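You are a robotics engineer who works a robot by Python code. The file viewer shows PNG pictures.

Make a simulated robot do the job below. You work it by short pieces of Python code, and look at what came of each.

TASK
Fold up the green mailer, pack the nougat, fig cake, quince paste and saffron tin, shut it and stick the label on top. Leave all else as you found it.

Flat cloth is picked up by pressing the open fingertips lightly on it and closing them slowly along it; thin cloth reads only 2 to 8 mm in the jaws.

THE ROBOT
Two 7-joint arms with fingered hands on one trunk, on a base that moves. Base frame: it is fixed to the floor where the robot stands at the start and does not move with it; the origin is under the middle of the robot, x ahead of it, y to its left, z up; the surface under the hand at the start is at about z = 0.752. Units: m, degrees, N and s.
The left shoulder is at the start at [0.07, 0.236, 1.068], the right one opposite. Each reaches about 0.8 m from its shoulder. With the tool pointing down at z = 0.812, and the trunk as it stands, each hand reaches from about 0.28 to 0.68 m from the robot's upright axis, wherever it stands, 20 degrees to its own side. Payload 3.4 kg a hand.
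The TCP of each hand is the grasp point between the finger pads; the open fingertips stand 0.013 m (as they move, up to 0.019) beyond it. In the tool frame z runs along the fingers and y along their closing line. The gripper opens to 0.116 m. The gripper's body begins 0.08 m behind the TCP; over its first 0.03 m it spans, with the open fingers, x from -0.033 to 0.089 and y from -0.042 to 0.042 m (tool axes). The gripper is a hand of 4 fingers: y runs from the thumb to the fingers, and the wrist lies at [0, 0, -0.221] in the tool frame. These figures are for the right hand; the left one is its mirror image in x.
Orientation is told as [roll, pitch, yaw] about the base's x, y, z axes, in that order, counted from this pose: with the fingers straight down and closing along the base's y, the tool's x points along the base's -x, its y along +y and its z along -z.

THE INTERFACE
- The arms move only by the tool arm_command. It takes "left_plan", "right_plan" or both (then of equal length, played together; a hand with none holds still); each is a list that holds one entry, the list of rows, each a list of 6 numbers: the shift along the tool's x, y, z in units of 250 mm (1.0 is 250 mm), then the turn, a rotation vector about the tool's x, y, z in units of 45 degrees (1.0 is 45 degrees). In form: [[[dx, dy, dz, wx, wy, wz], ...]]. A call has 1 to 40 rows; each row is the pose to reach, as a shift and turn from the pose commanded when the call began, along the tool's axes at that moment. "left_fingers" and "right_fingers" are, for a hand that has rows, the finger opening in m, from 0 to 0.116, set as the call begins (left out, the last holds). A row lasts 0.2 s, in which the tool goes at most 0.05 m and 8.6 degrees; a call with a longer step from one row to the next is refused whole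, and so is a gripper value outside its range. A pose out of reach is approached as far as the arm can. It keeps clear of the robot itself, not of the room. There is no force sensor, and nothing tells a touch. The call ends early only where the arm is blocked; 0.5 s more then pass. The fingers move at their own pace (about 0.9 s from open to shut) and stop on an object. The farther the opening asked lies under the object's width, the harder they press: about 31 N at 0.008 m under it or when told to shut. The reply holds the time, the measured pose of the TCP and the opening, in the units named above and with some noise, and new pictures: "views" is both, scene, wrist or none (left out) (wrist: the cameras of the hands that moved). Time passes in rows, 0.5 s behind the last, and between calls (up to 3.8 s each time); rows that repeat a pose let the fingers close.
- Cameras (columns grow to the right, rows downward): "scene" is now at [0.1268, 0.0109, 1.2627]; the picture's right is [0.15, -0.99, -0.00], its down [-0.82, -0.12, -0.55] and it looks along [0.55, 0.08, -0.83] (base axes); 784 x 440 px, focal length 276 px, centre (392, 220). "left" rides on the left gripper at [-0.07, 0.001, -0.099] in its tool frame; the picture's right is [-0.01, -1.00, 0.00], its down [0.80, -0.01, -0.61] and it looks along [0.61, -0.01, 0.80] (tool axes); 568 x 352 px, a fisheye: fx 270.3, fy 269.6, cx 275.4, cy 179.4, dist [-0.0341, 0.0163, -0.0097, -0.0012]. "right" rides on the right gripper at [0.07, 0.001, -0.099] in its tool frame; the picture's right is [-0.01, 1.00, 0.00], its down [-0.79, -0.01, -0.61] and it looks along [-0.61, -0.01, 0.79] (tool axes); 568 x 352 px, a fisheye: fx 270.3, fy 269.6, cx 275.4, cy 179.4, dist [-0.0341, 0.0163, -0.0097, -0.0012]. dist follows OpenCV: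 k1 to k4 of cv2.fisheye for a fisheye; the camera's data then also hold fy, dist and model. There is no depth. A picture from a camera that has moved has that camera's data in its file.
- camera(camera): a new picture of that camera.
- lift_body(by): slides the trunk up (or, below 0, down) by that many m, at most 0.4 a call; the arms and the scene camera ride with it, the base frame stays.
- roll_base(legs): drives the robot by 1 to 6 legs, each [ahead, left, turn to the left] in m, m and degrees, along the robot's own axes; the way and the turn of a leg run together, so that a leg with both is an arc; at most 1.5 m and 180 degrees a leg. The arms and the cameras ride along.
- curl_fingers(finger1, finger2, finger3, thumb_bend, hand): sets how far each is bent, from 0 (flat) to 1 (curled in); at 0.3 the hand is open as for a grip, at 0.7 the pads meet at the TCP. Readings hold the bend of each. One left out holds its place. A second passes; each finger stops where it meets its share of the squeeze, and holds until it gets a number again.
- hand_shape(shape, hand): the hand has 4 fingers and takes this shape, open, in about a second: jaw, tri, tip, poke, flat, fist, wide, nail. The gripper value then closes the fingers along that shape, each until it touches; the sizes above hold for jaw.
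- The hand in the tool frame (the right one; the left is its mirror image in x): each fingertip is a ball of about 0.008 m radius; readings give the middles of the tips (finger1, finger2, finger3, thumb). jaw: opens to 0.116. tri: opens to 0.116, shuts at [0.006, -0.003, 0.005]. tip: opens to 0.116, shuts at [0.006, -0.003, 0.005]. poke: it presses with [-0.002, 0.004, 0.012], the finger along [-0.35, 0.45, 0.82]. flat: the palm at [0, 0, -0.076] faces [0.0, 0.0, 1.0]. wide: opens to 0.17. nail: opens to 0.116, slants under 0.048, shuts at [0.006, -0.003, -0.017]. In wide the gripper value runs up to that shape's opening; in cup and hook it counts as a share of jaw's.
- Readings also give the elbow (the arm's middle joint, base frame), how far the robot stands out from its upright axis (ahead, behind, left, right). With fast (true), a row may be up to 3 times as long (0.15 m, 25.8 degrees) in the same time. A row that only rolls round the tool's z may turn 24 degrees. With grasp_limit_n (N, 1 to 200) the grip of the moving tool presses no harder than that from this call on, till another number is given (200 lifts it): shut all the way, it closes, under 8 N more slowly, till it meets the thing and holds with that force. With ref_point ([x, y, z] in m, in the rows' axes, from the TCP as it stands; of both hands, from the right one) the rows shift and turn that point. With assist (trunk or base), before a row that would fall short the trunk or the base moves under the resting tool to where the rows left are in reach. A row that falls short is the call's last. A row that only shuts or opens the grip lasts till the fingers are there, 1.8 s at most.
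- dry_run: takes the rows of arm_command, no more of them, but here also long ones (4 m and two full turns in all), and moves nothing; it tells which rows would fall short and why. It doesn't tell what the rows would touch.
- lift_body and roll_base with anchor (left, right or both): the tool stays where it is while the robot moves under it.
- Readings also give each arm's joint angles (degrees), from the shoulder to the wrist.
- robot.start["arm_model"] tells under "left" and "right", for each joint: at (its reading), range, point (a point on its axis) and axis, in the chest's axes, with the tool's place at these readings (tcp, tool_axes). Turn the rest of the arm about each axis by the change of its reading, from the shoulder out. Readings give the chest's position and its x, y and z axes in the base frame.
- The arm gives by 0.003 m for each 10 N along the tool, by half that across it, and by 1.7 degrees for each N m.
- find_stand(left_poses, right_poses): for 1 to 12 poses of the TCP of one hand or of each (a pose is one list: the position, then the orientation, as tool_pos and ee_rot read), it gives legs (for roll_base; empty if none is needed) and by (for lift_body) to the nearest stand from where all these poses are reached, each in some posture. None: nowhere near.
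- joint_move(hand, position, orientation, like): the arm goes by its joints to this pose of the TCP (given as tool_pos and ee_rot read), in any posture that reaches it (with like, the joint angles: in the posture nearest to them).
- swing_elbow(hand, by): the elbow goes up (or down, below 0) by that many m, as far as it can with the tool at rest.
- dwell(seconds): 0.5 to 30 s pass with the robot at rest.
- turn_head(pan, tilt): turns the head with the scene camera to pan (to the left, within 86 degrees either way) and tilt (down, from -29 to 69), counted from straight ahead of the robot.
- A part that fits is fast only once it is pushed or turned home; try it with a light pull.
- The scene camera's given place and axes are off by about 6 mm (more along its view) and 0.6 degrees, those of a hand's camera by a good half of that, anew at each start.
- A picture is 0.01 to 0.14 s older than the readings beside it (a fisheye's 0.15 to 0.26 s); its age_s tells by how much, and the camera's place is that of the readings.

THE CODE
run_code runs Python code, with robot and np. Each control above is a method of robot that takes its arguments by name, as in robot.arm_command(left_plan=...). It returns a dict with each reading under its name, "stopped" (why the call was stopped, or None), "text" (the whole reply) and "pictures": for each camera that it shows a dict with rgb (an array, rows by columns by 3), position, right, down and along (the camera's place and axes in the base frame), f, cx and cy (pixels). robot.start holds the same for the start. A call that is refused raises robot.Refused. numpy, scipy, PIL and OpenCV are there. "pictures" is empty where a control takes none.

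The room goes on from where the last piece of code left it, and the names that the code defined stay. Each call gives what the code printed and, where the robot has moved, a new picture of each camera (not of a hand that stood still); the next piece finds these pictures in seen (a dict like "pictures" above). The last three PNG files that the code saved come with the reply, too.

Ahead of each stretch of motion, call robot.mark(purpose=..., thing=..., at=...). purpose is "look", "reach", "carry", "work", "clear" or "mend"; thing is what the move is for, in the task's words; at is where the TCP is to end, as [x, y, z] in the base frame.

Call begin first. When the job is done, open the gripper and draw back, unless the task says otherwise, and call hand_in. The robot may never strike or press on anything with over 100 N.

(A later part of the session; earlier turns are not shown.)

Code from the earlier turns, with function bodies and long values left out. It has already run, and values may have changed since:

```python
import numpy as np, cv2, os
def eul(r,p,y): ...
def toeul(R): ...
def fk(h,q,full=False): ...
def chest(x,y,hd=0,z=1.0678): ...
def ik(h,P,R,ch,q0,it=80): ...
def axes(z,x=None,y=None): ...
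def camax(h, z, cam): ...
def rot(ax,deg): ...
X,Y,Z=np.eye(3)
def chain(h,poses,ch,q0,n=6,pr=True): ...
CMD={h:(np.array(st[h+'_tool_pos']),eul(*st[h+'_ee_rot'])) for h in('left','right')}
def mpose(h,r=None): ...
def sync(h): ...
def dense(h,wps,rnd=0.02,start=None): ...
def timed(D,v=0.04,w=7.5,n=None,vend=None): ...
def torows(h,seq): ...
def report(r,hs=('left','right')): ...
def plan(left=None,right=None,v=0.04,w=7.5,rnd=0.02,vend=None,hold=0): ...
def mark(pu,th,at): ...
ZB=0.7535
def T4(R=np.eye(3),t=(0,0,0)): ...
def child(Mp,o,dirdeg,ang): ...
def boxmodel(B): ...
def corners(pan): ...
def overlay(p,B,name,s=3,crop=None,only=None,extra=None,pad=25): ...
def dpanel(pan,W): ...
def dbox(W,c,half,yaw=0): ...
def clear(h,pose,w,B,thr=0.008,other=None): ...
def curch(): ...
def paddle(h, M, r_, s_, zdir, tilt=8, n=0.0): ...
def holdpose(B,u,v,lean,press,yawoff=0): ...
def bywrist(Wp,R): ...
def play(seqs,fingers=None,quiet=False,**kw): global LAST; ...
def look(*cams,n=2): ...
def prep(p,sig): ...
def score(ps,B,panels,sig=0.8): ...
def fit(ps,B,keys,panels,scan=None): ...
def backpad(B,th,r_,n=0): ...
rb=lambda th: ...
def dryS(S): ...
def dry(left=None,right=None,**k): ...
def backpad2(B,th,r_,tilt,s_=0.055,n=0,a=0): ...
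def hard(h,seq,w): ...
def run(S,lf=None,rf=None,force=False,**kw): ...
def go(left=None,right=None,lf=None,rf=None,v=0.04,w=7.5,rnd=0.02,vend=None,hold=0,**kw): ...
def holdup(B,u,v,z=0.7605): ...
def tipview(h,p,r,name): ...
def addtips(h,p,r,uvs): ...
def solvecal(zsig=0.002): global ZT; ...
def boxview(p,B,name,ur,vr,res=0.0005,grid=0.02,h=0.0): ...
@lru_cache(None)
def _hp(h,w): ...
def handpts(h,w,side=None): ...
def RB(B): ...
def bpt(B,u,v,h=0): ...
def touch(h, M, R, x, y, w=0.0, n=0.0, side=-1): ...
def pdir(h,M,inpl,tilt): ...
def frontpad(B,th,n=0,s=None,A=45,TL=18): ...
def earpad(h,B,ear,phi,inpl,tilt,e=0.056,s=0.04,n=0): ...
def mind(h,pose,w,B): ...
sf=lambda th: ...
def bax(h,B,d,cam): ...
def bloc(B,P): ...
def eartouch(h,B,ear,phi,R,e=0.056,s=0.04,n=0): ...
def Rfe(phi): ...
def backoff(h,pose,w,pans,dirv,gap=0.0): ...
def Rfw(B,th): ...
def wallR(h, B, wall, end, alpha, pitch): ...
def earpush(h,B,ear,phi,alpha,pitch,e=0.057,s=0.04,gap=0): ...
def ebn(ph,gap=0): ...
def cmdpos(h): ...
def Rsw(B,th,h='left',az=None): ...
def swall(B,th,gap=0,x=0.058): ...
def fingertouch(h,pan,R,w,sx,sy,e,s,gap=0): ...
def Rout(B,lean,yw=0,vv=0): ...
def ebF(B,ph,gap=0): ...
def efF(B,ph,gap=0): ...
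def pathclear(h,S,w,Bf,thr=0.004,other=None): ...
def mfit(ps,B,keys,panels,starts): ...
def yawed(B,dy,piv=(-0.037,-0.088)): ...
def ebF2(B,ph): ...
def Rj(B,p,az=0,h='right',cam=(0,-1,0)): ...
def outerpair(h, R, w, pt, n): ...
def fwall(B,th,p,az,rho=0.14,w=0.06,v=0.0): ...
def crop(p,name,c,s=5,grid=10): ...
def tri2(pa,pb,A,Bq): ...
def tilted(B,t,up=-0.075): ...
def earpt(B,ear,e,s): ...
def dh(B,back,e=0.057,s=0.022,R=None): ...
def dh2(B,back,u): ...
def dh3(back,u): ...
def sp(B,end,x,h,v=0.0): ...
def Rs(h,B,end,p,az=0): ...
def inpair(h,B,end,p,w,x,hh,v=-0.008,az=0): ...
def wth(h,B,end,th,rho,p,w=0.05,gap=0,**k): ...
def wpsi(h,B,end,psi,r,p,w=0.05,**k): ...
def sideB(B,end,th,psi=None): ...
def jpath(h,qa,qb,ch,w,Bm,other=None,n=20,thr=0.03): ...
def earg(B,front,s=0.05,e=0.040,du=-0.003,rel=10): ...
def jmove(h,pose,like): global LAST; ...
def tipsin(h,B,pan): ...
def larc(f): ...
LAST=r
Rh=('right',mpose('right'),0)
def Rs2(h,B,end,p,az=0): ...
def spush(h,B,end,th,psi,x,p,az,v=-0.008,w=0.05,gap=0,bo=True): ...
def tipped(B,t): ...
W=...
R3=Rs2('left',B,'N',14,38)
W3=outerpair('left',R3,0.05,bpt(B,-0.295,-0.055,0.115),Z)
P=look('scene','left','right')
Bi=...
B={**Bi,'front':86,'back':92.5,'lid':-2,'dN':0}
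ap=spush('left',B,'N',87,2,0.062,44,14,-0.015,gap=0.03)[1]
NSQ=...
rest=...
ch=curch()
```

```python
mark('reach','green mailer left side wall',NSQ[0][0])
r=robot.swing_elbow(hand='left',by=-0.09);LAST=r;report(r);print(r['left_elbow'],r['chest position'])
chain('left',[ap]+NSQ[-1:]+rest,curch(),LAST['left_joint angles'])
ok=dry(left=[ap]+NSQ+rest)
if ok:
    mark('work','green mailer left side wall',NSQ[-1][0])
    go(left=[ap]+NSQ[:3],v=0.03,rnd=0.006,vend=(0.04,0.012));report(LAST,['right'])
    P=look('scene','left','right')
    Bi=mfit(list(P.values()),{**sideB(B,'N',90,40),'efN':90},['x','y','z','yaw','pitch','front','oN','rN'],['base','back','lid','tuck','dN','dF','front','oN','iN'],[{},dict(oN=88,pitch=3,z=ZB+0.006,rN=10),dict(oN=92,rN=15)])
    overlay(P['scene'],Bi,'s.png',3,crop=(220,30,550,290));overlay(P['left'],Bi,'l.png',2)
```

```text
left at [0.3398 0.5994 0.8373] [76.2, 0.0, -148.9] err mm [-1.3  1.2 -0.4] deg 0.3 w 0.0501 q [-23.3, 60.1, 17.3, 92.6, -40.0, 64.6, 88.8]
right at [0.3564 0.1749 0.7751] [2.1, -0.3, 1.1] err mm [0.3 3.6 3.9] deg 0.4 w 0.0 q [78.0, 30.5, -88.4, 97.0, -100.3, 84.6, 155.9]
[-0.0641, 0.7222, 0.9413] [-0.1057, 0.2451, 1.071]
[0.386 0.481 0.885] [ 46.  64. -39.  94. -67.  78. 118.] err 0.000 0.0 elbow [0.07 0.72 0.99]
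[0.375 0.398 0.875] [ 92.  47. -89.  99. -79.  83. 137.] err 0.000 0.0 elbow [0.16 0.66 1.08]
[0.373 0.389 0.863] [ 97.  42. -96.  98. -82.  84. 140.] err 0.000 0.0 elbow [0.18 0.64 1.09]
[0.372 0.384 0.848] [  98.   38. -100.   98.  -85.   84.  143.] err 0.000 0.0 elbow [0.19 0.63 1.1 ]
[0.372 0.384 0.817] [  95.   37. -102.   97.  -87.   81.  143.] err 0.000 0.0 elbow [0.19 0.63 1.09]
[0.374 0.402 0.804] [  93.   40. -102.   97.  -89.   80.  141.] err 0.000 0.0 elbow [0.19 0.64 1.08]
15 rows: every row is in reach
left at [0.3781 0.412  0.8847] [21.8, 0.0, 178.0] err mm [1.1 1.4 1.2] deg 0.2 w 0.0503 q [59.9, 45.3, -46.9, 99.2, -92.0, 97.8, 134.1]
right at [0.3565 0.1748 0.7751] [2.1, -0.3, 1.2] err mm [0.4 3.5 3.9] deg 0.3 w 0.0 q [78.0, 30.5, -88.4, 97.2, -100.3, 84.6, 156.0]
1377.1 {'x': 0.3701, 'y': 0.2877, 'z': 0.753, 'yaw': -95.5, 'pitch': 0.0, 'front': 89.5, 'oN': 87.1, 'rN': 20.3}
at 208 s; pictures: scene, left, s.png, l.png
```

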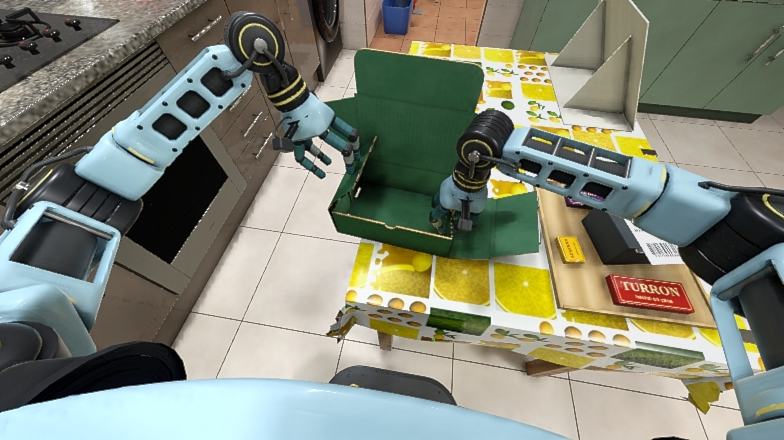

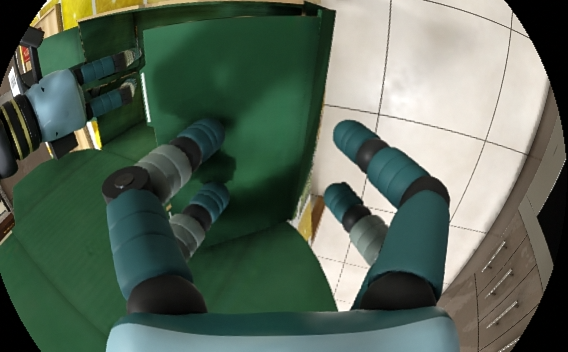

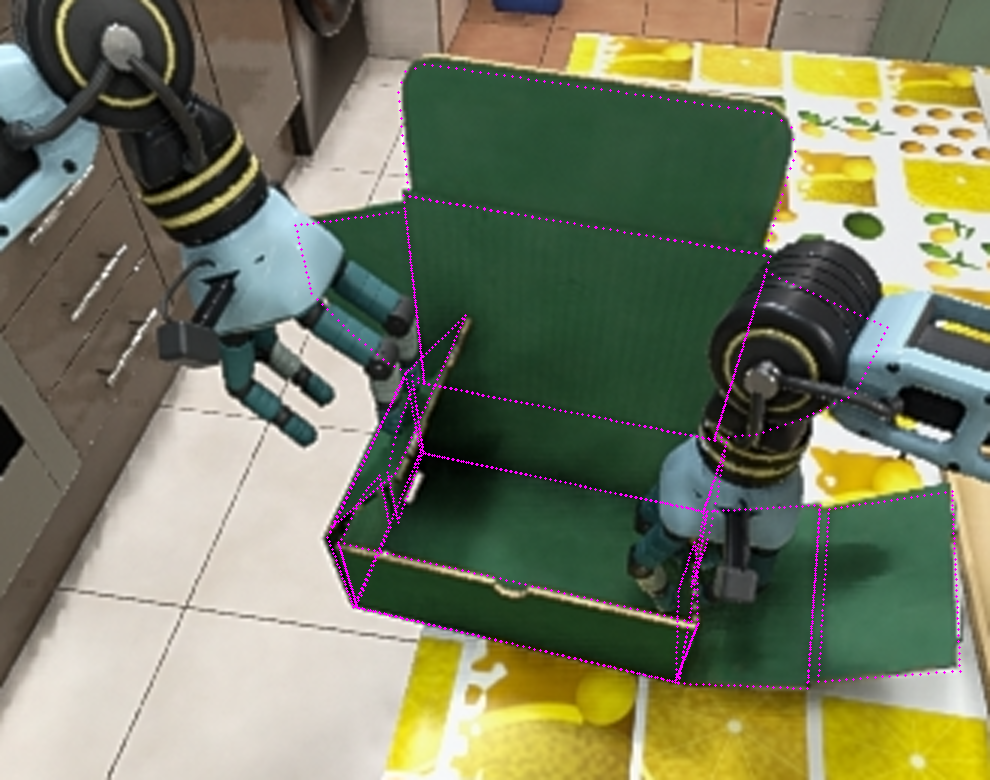

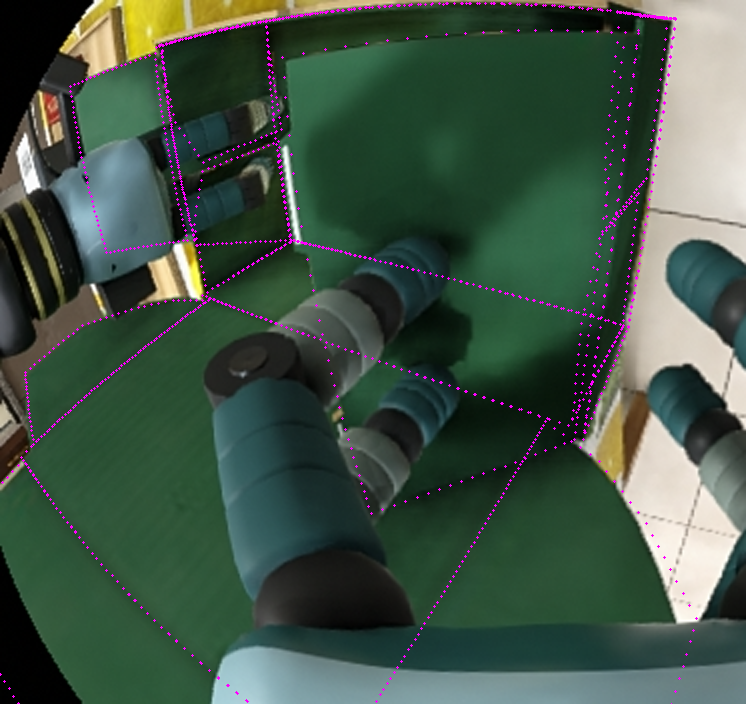

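```python
B={**Bi,'z':ZB,'pitch':0}
def wps(h,B,end,psi,r,p,w,dx=-0.003,**k):
    q=wpsi(h,B,end,psi,r,p,w,**k);return q[0]+RB(B)@[dx*(1 if end=='N' else -1),0,0],q[1]
sq=[(ps,wps('left',B,'N',ps,r,p,0.06)) for ps,r,p in((60,0.051,72),(80,0.050,76),(100,0.051,82),(115,0.053,87),(128,0.060,90))]
for ps,p in sq:
    tp=[bloc(B,p[0]+p[1]@[0,s*0.038,0.005]) for s in(1,-1)]
    print(ps,np.round([(t[0]+0.118,t[2]) for t in tp],3).tolist(),clear('left',p,0.06,sideB(B,'N',87,ps),0.006,Rh))
mark('work','green mailer left inner wall',sq[-1][1][0])
go(left=[p for _,p in sq],lf=0.06,v=0.014,rnd=0.005);report(LAST,['right']);print(LAST['left_fingertips'])
P=look('scene','left','right')
Bi=mfit(list(P.values()),{**sideB(B,'N',87,128),'efN':90},['x','y','yaw','front','oN','rN'],['base','back','lid','tuck','dN','dF','front','oN','iN'],[{},dict(oN=82,rN=70),dict(oN=90,rN=55)])
overlay(P['scene'],Bi,'s.png',6,crop=(290,120,420,250));overlay(P['left'],Bi,'l.png',2);overlay(P['right'],Bi,'r.png',5,crop=(440,100,568,300))
```

```text
60 [[0.039, 0.124], [-0.033, 0.1]] ['iN:tip -4']
80 [[0.049, 0.108], [-0.025, 0.089]] ['iN:tip -3']
100 [[0.054, 0.089], [-0.021, 0.079]] ['iN:tip -3']
115 [[0.055, 0.074], [-0.021, 0.07]] ['iN:tip -3']
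128 [[0.056, 0.058], [-0.02, 0.058]] ['iN:tip -3']
left at [0.3707 0.3861 0.8174] [0.2, 0.2, 174.4] err mm [-1.  -1.6  1.1] deg 0.3 w 0.06 q [63.6, 34.9, -62.6, 99.0, -110.0, 103.7, 140.5]
right at [0.3557 0.1723 0.7758] [2.2, -0.4, 1.0] err mm [-0.4  1.   4.6] deg 0.5 w 0.0 q [78.0, 30.5, -88.4, 97.2, -100.4, 84.6, 156.1]
[[-0.0194, 0.0385, 0.0038], [0.0192, 0.0389, 0.0045], [0.0186, -0.0371, 0.0049], [-0.0193, -0.0378, 0.005]]
1031.3 {'x': 0.3708, 'y': 0.288, 'yaw': -95.6, 'front': 87.9, 'oN': 91.9, 'rN': 56.4}
at 210 s; pictures: scene, left, s.png, l.png, r.png
```

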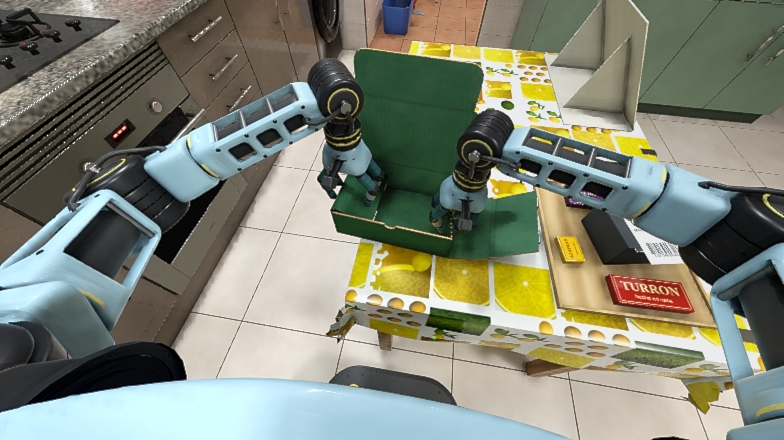

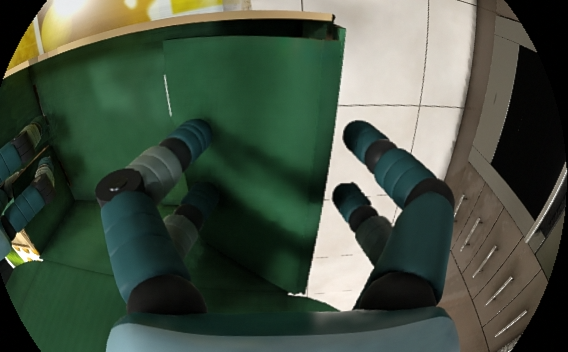

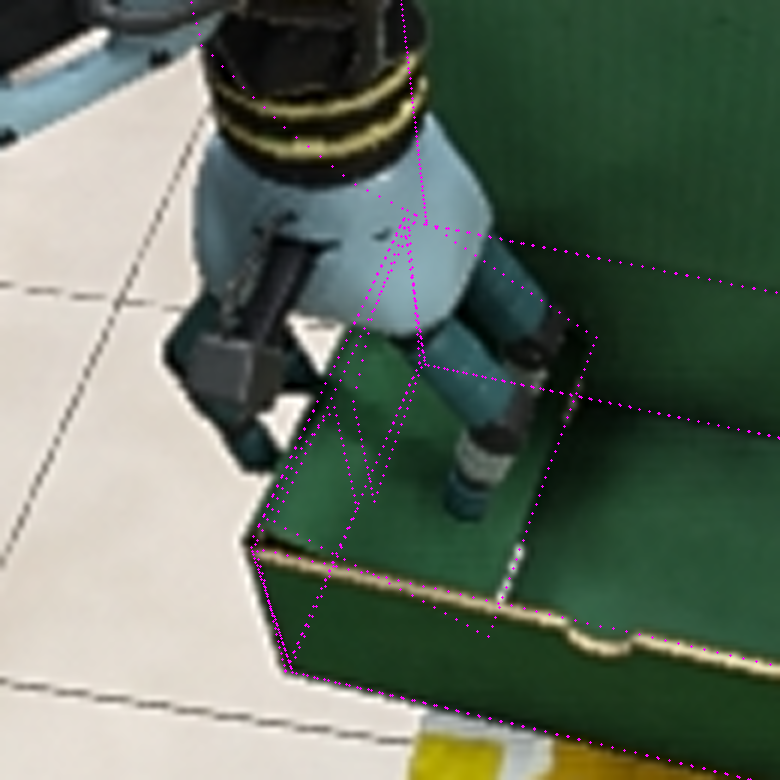

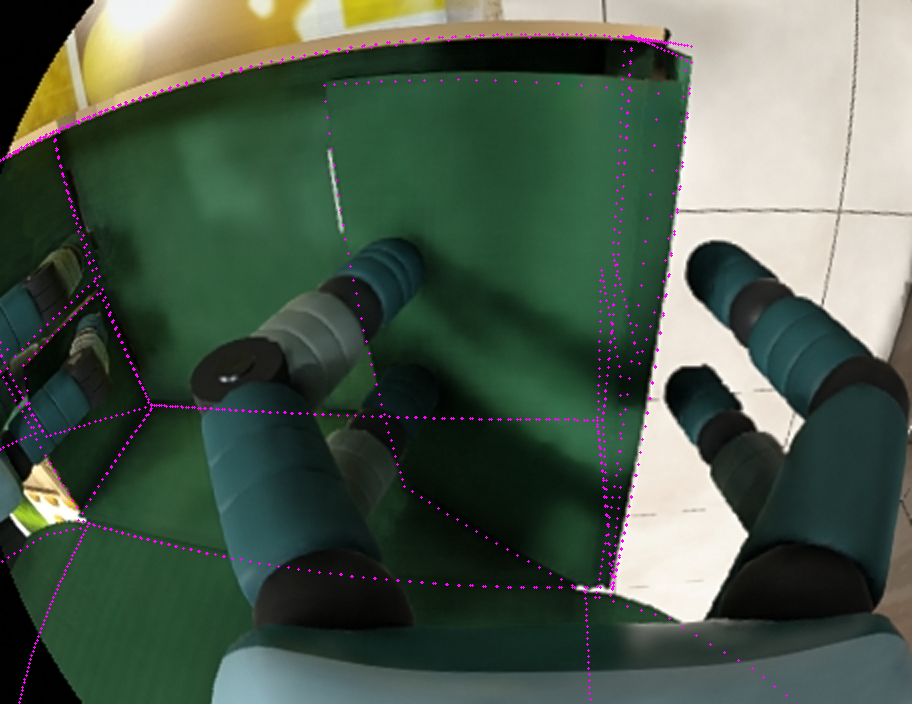

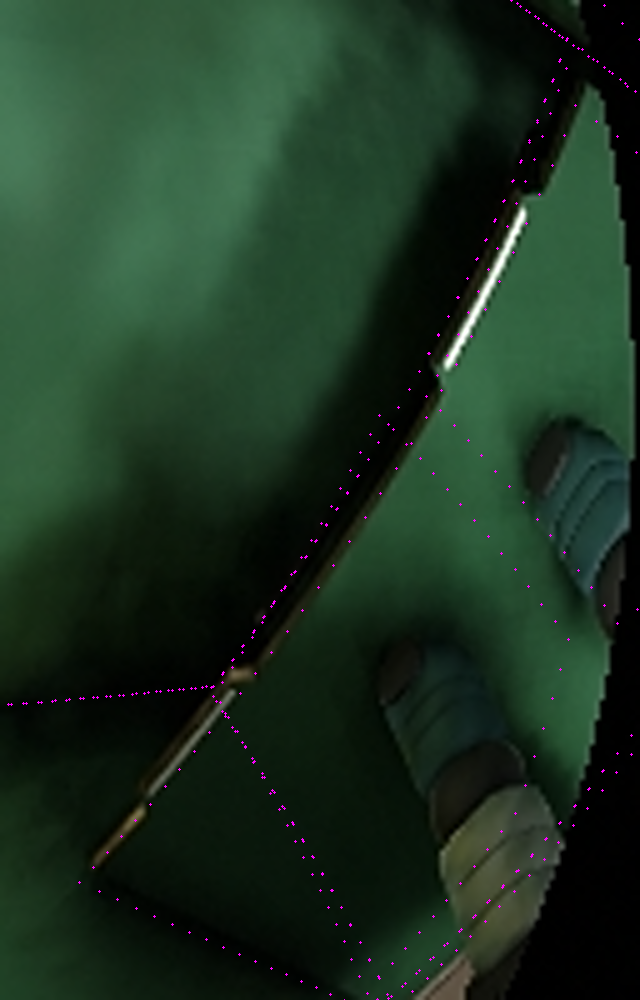

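```python
B={**Bi}
Rn=Rs('left',B,'N',90)
p1=(sp(B,'N',0.0045,0.044,-0.006),Rn)
mark('work','green mailer left inner wall',sp(B,'N',0.0025,0.04,-0.006))
go(left=[p1],lf=0.036,v=0.012);print(LAST['left_fingertips'])
P=look('left','right');crop(P['right'],'a.png',(440,100,568,300),4)
p2=(sp(B,'N',0.0025,0.042,-0.006),Rn)
run({'left':[p2]*3},lf=0.0);print(LAST['left_fingertips'],LAST['left_bend']);report(LAST,['right'])
P=look('scene','left','right')
crop(P['right'],'b.png',(440,100,568,300),4);crop(P['left'],'c.png',(140,0,420,320),3,20)
```

```text
left at [0.3761 0.4007 0.7984] [0.1, 0.2, 174.4] err mm [ 0.2 -0.9  0.9] deg 0.2 w 0.0347 q [61.8, 36.9, -63.2, 97.9, -111.3, 101.0, 137.6]
[[-0.0188, 0.0258, 0.0057], [0.0185, 0.0255, 0.0051], [0.019, -0.0249, 0.0053], [-0.0186, -0.0249, 0.0055]]
left at [0.376  0.4043 0.7962] [0.1, 0.2, 174.5] err mm [-0.1  0.7  0.7] deg 0.2 w 0.0149 q [61.6, 37.2, -63.2, 97.9, -111.3, 100.8, 137.3]
[[-0.02, 0.0276, 0.0056], [0.0189, 0.0279, 0.0047], [0.0191, -0.0107, 0.0039], [-0.0191, -0.0108, 0.0048]] [0.56, 0.56, 0.68, 0.69]
right at [0.3558 0.1725 0.7758] [2.2, -0.4, 1.0] err mm [-0.3  1.2  4.6] deg 0.5 w 0.0 q [78.0, 30.5, -88.4, 97.3, -100.4, 84.6, 156.1]
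at 212 s; pictures: scene, left, a.png, b.png, c.png
```

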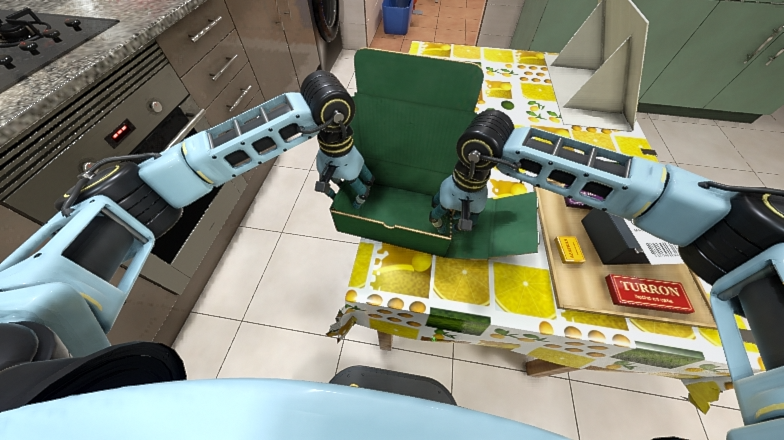

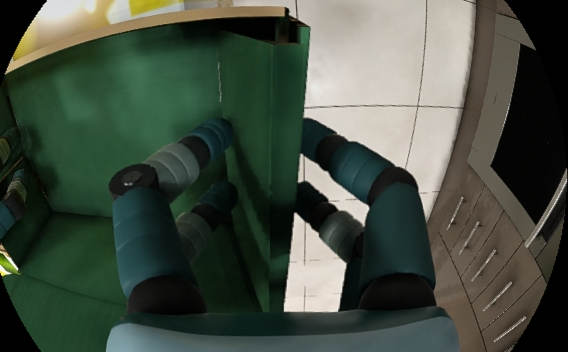

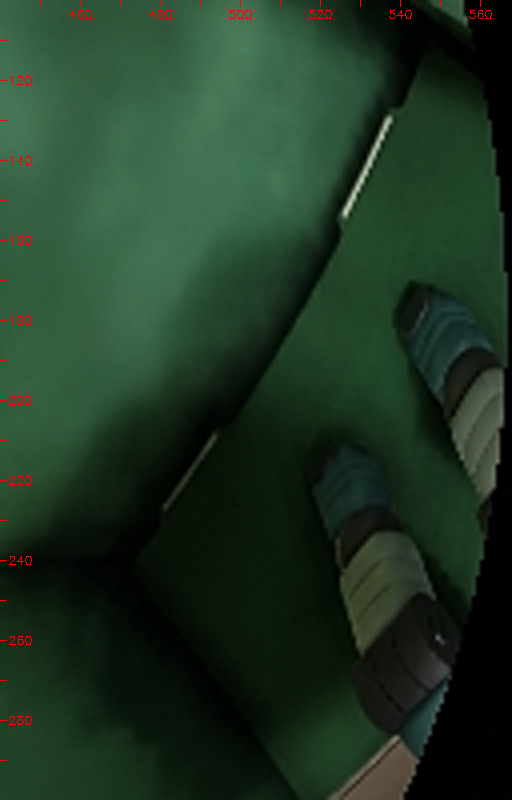

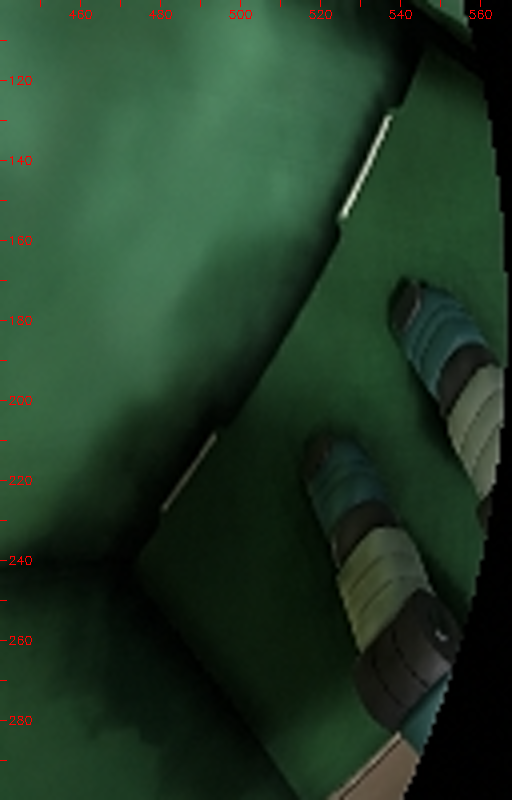

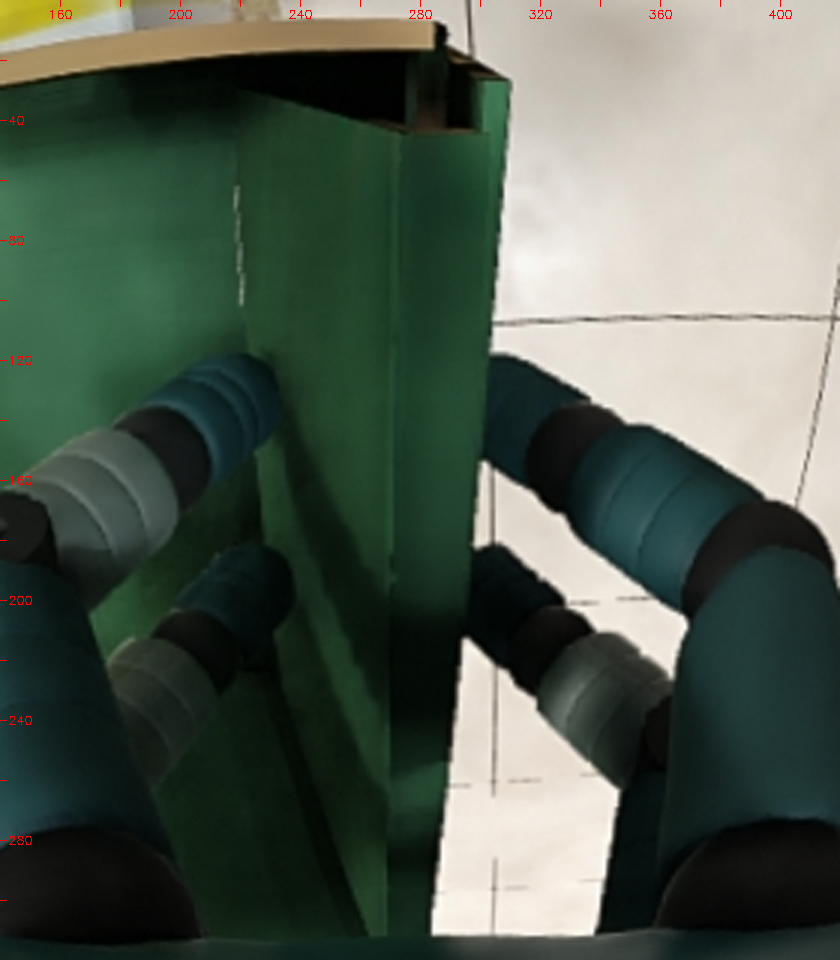

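```python
r=robot.camera(camera='left');print({k:r[k] for k in r if k.startswith('left_') or k=='clock'})
P=look('scene','left','right',n=3)
Bi=mfit(list(P.values()),{**sideB(B,'N',88,163),'efN':90},['x','y','yaw','front','oN','rN','iN'],['base','back','lid','tuck','dN','dF','front','oN','rN','iN'],[{},dict(rN=90,iN=73),dict(rN=100,iN=63),dict(rN=70,iN=93)])
for k in('oN','rN','iN'): print(k,np.round([bloc(Bi,c) for c in corners(boxmodel(Bi)[k])],4).tolist())
overlay(P['left'],Bi,'l.png',8,crop=(190,0,330,120));crop(P['left'],'a.png',(190,0,330,120),8);overlay(P['right'],Bi,'r.png',6,crop=(450,100,568,260))
```

```text
{}
1099.3 {'x': 0.3724, 'y': 0.2932, 'yaw': -96.9, 'front': 88.2, 'oN': 92.9, 'rN': 96.3, 'iN': 59.8}
oN [[-0.118, 0.077, 0.0], [-0.1138, 0.077, 0.0839], [-0.1138, -0.077, 0.0839], [-0.118, -0.077, 0.0]]
rN [[-0.1138, 0.072, 0.0839], [-0.1074, 0.072, 0.0829], [-0.1074, -0.072, 0.0829], [-0.1138, -0.072, 0.0839]]
iN [[-0.1074, 0.072, 0.0829], [-0.0784, 0.07, 0.0072], [-0.0784, -0.07, 0.0072], [-0.1074, -0.072, 0.0829]]
at 212 s; pictures: l.png, a.png, r.png
```

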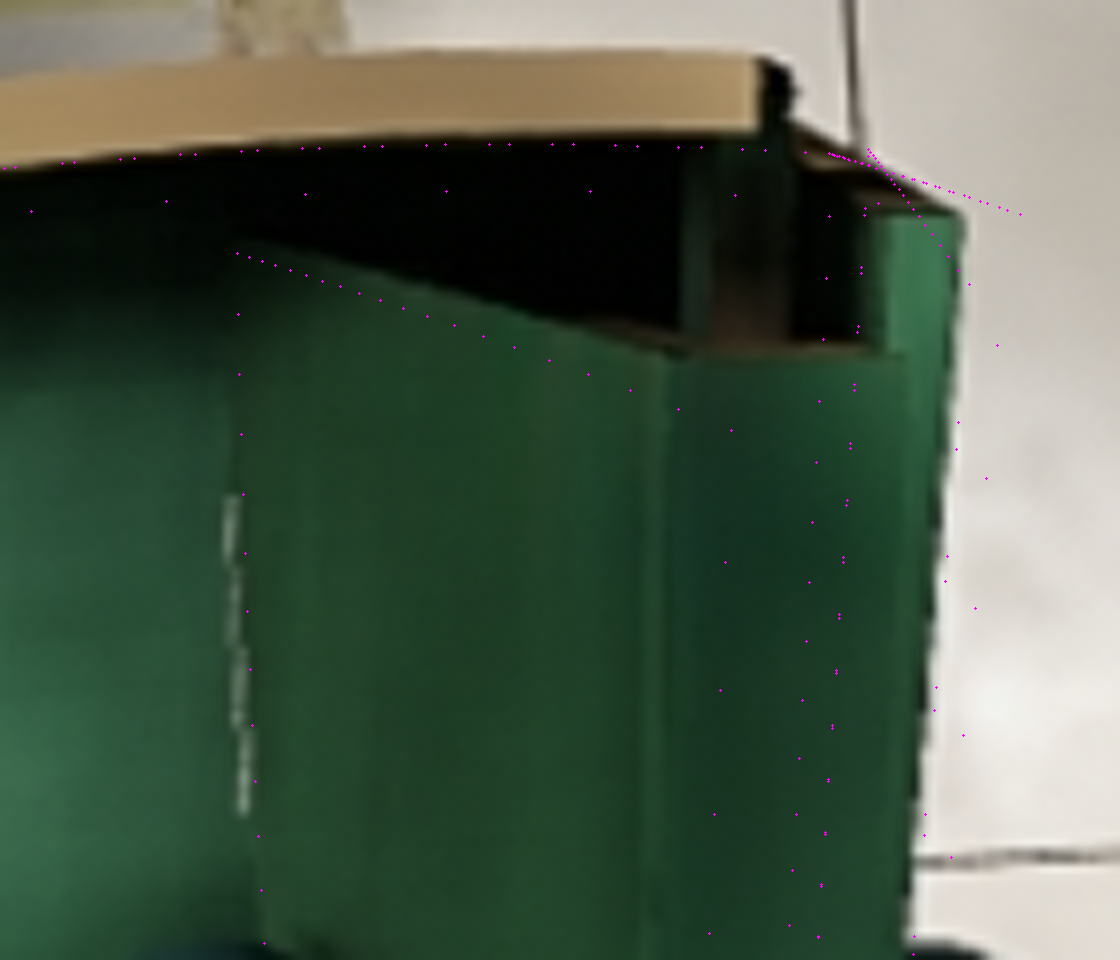

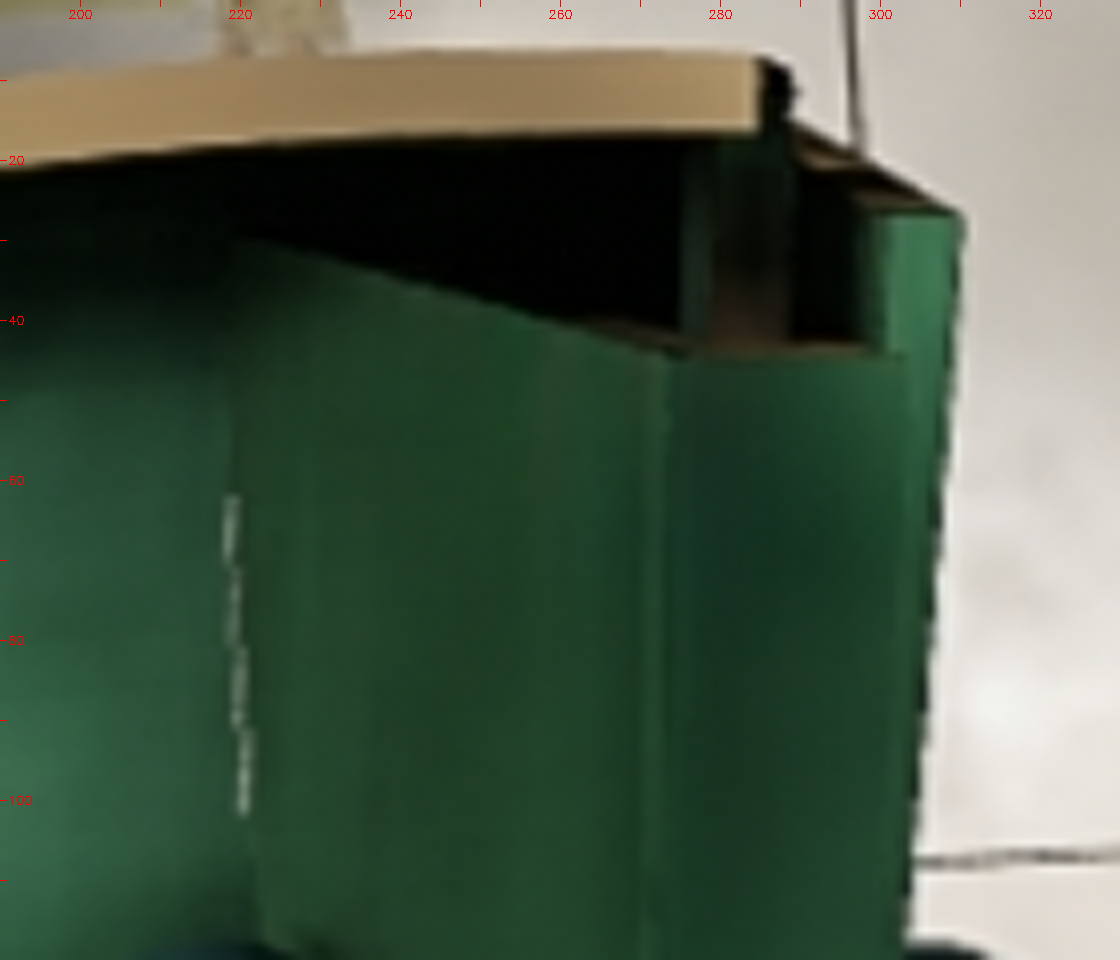

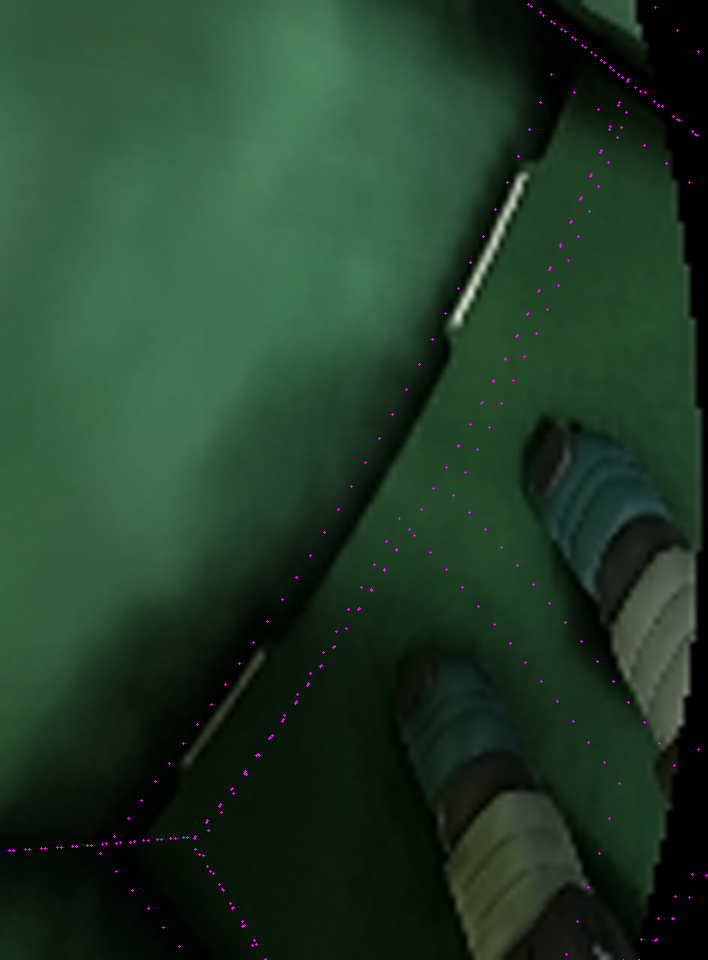

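```python
Bn={**B,'x':0.3708,'y':0.288,'yaw':-95.6}
Rt=Rs('left',Bn,'N',102)
g=(sp(Bn,'N',0.0135,0.0265,-0.006),Rt)
for s in(1,-1):
    t=bloc(Bn,g[0]+Rt@[0,s*0.027,0.005]);print(round(t[0]+0.118,4),round(t[2],4))
print(clear('left',g,0.038,{**Bn,'oN':90,'rN':90,'iN':73},0.006,Rh))
mark('work','green mailer left inner wall',sp(Bn,'N',0.005,0.027,-0.006))
go(left=[(sp(Bn,'N',0.012,0.040,-0.006),Rs('left',Bn,'N',94)),g],lf=0.038,v=0.012,w=4,rnd=0.003);print(LAST['left_fingertips'])
P=look('left','right');crop(P['right'],'a.png',(440,100,568,300),4)
e=(sp(Bn,'N',0.005,0.028,-0.006),Rt)
S={'left':[g]+timed(dense('left',[e],0),0.004,4,4,None)+[e]}
run(S,lf=0.0);print(LAST['left_fingertips'],LAST['left_bend']);report(LAST,['right'])
P=look('scene','left','right')
crop(P['right'],'b.png',(440,100,568,300),4);crop(P['left'],'c.png',(140,0,420,320),3,20)
```

```text
0.0389 0.016
-0.0139 0.0272
['oN:prox 1', 'rN:prox 1', 'iN:tip 1']
left at [0.3761 0.3915 0.7801] [-11.7, -0.1, 174.5] err mm [ 1.1 -1.1  0.1] deg 0.3 w 0.0453 q [64.4, 29.5, -70.6, 94.3, -118.9, 106.6, 142.3]
[[-0.0189, 0.0371, 0.0045], [0.0188, 0.0373, 0.0044], [0.0186, -0.0268, 0.0049], [-0.0192, -0.0273, 0.0041]]
left at [0.3752 0.3994 0.7813] [-11.7, -0.1, 174.5] err mm [-0.7 -1.6 -0.2] deg 0.3 w 0.0181 q [64.3, 30.8, -70.4, 95.0, -118.7, 106.5, 141.6]
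[[-0.0198, 0.0112, -0.0011], [0.0187, 0.0123, 0.0002], [0.0187, -0.007, 0.001], [-0.0191, -0.0081, 0.0016]] [0.69, 0.69, 0.71, 0.66]
right at [0.3553 0.1728 0.7751] [2.2, -0.4, 1.0] err mm [-0.8  1.5  3.9] deg 0.5 w 0.0 q [78.1, 30.6, -88.4, 97.3, -100.4, 84.6, 156.1]
at 216 s; pictures: scene, left, a.png, b.png, c.png
```

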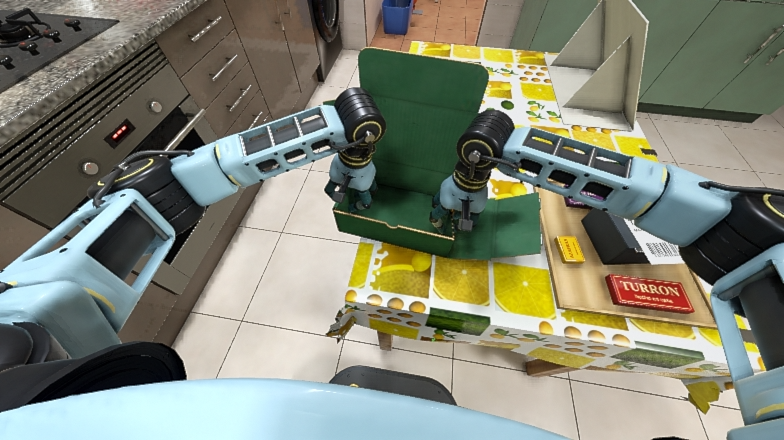

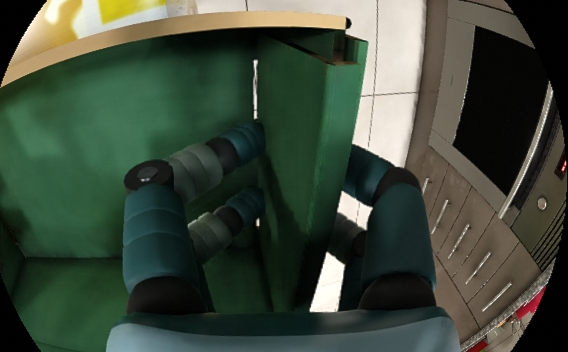

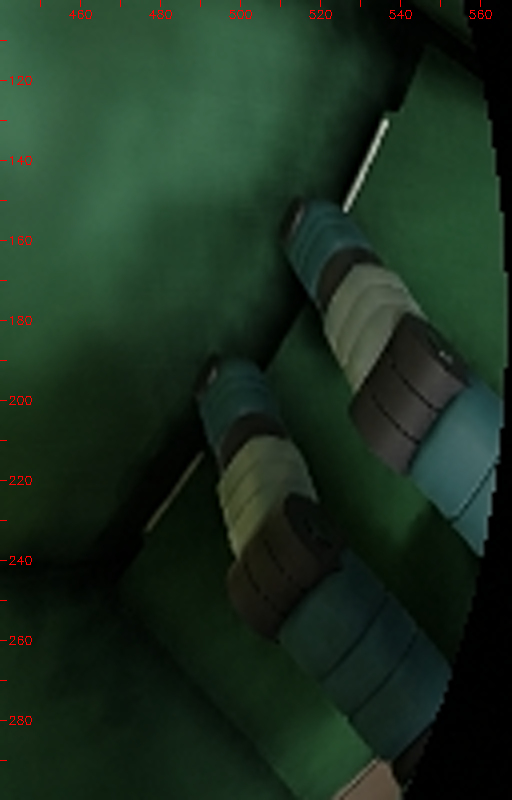

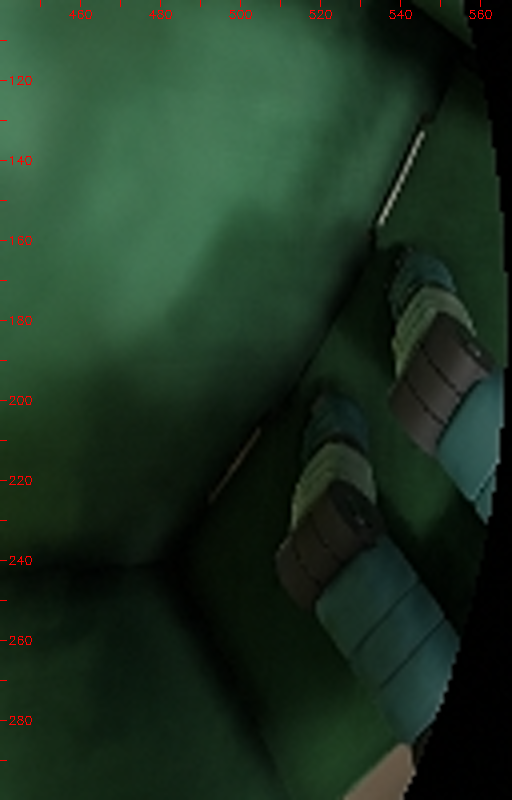

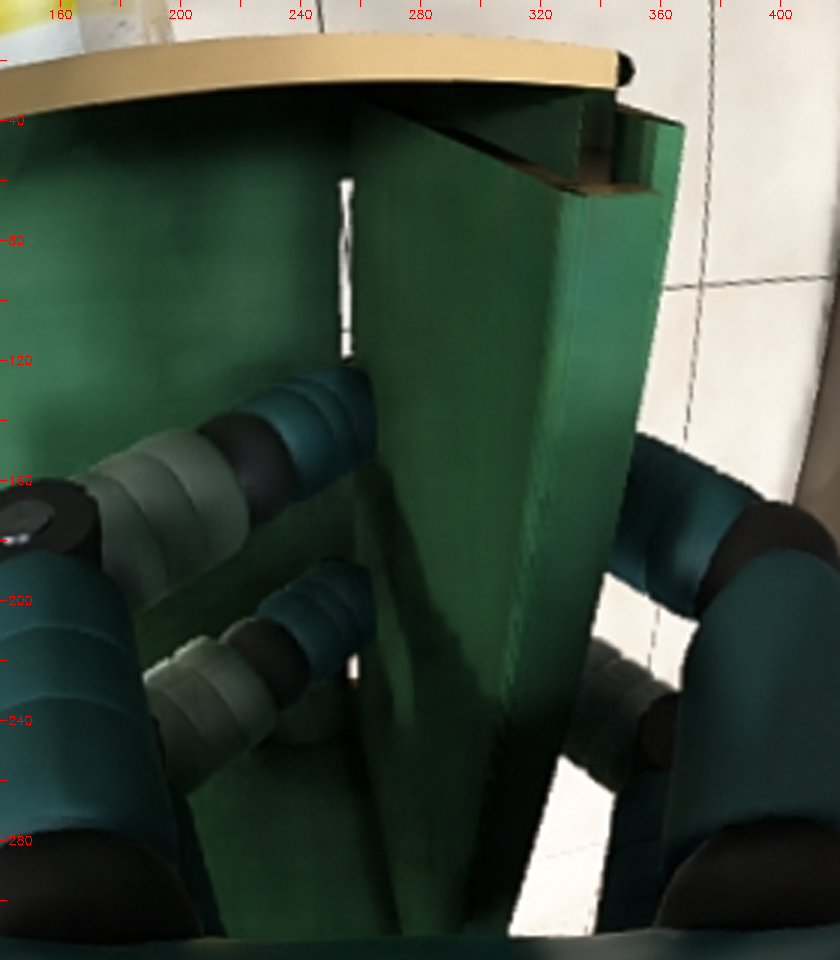

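```python
P=look('scene','left','right',n=6)
def zoom(p,name,c,s=8,gam=0.5,hi=None):
    im=p['rgb'][c[1]:c[3],c[0]:c[2]].astype(np.float32)/255
    hi=hi or np.percentile(im,98);im=np.clip(im/hi,0,1)**gam
    q=dict(p);a=np.zeros_like(p['rgb']);a[c[1]:c[3],c[0]:c[2]]=(im*255).astype(np.uint8);q['rgb']=a;crop(q,name,c,s)
zoom(P['right'],'a.png',(470,100,568,250),7,0.6)
zoom(P['left'],'b.png',(220,20,380,270),4,0.6)
zoom(P['scene'],'c.png',(320,160,400,240),10,0.7)
```

```text
at 216 s; pictures: a.png, b.png, c.png
```

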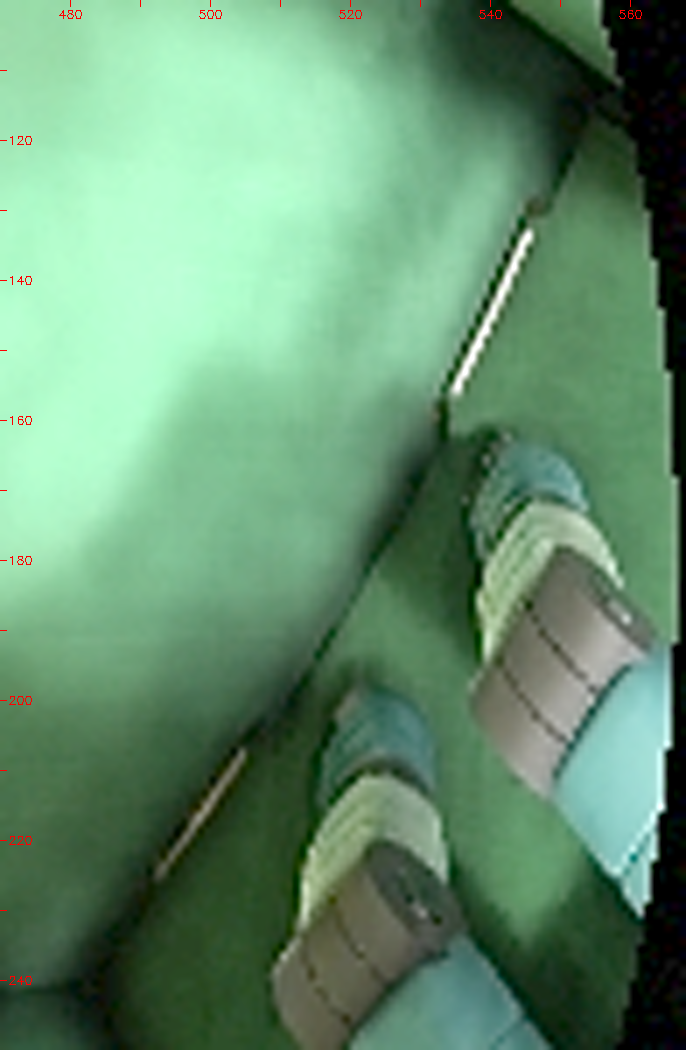

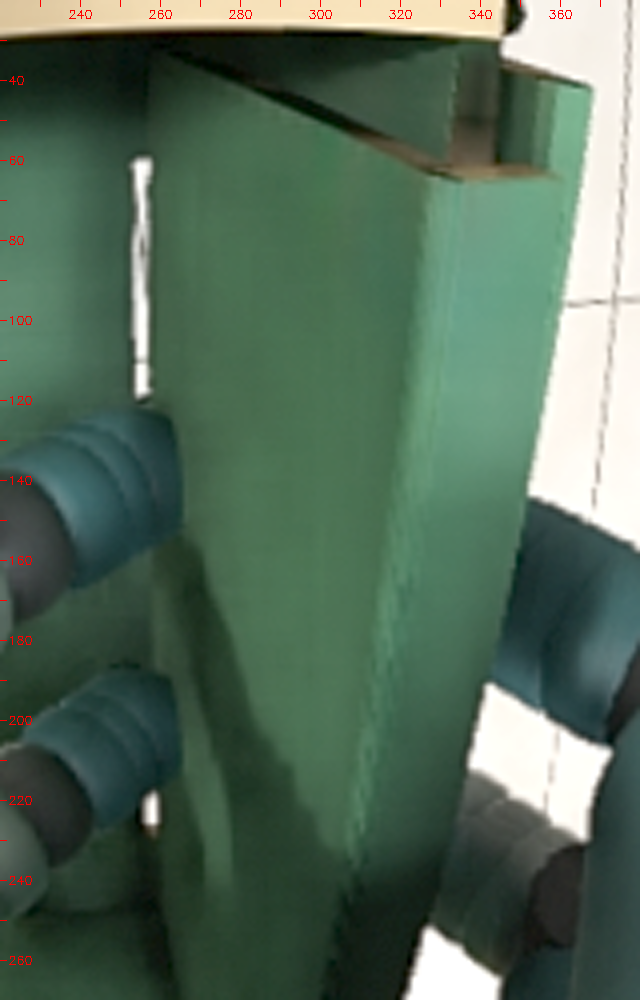

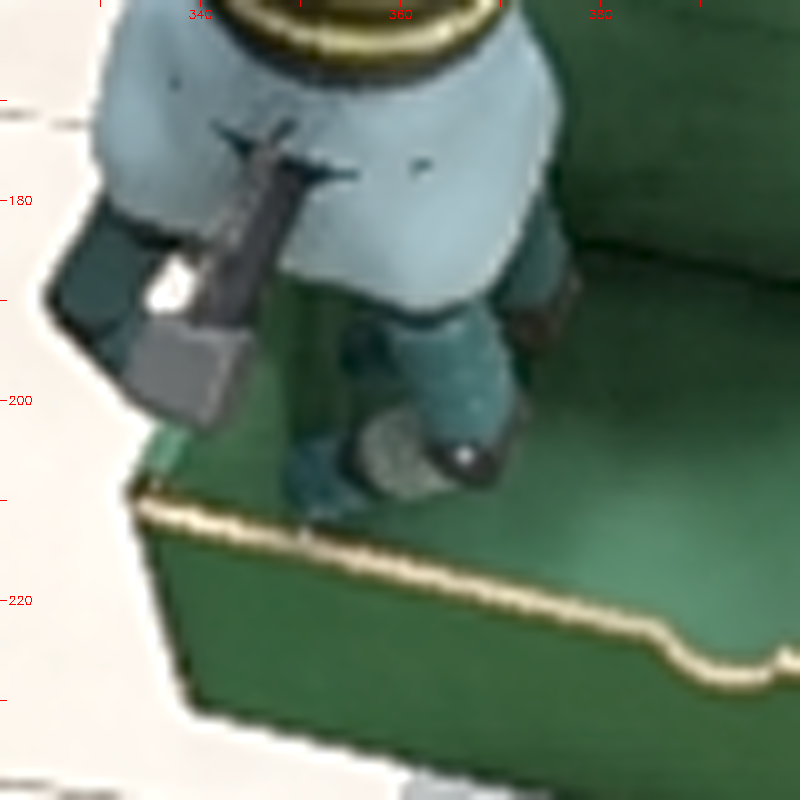

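```python
Bi=fit(list(P.values()),{**Bn,'oN':90,'rN':80,'iN':102},['x','y','yaw','front','back'],['base','back','lid','tuck','dN','dF','front','oF','iF'])
p,R=mpose('left');print([np.round(bloc(Bi,p+R@np.array(t))+[0.118,0,0],4) for t in LAST['left_fingertips']],bloc(Bi,p))
e2=(CMD['left'][0]-[0,0,0.005],CMD['left'][1])
mark('work','green mailer left inner wall',e2[0])
go(left=[e2],v=0.005,hold=1);print(LAST['left_fingertips']);report(LAST,['right'])
P=look('left','right',n=6)
zoom(P['right'],'a.png',(470,100,568,250),7,0.6)
zoom(P['left'],'b.png',(220,0,390,270),4,0.6)
```

```text
{'x': 0.369, 'y': 0.2875, 'yaw': -95.1, 'front': 88.2, 'back': 91.2}
[array([ 0.0171, -0.0237,  0.0266]), array([0.0181, 0.0148, 0.0251]), array([-0.0009,  0.015 ,  0.0282]), array([-0.0024, -0.0228,  0.0279])] [-0.11199398 -0.00379329  0.0278    ]
left at [0.3742 0.3995 0.7787] [-11.7, -0.1, 174.5] err mm [-1.7 -1.5  2.2] deg 0.3 w 0.0181 q [64.1, 30.8, -70.6, 94.6, -119.0, 106.1, 141.4]
[[-0.0198, 0.0112, -0.0011], [0.0193, 0.011, 0.0], [0.0187, -0.007, 0.001], [-0.0191, -0.0081, 0.0016]]
right at [0.3552 0.173  0.775 ] [2.2, -0.5, 1.0] err mm [-0.9  1.7  3.8] deg 0.6 w 0.0 q [78.0, 30.5, -88.5, 97.3, -100.4, 84.6, 156.1]
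at 217 s; pictures: scene, a.png, b.png
```

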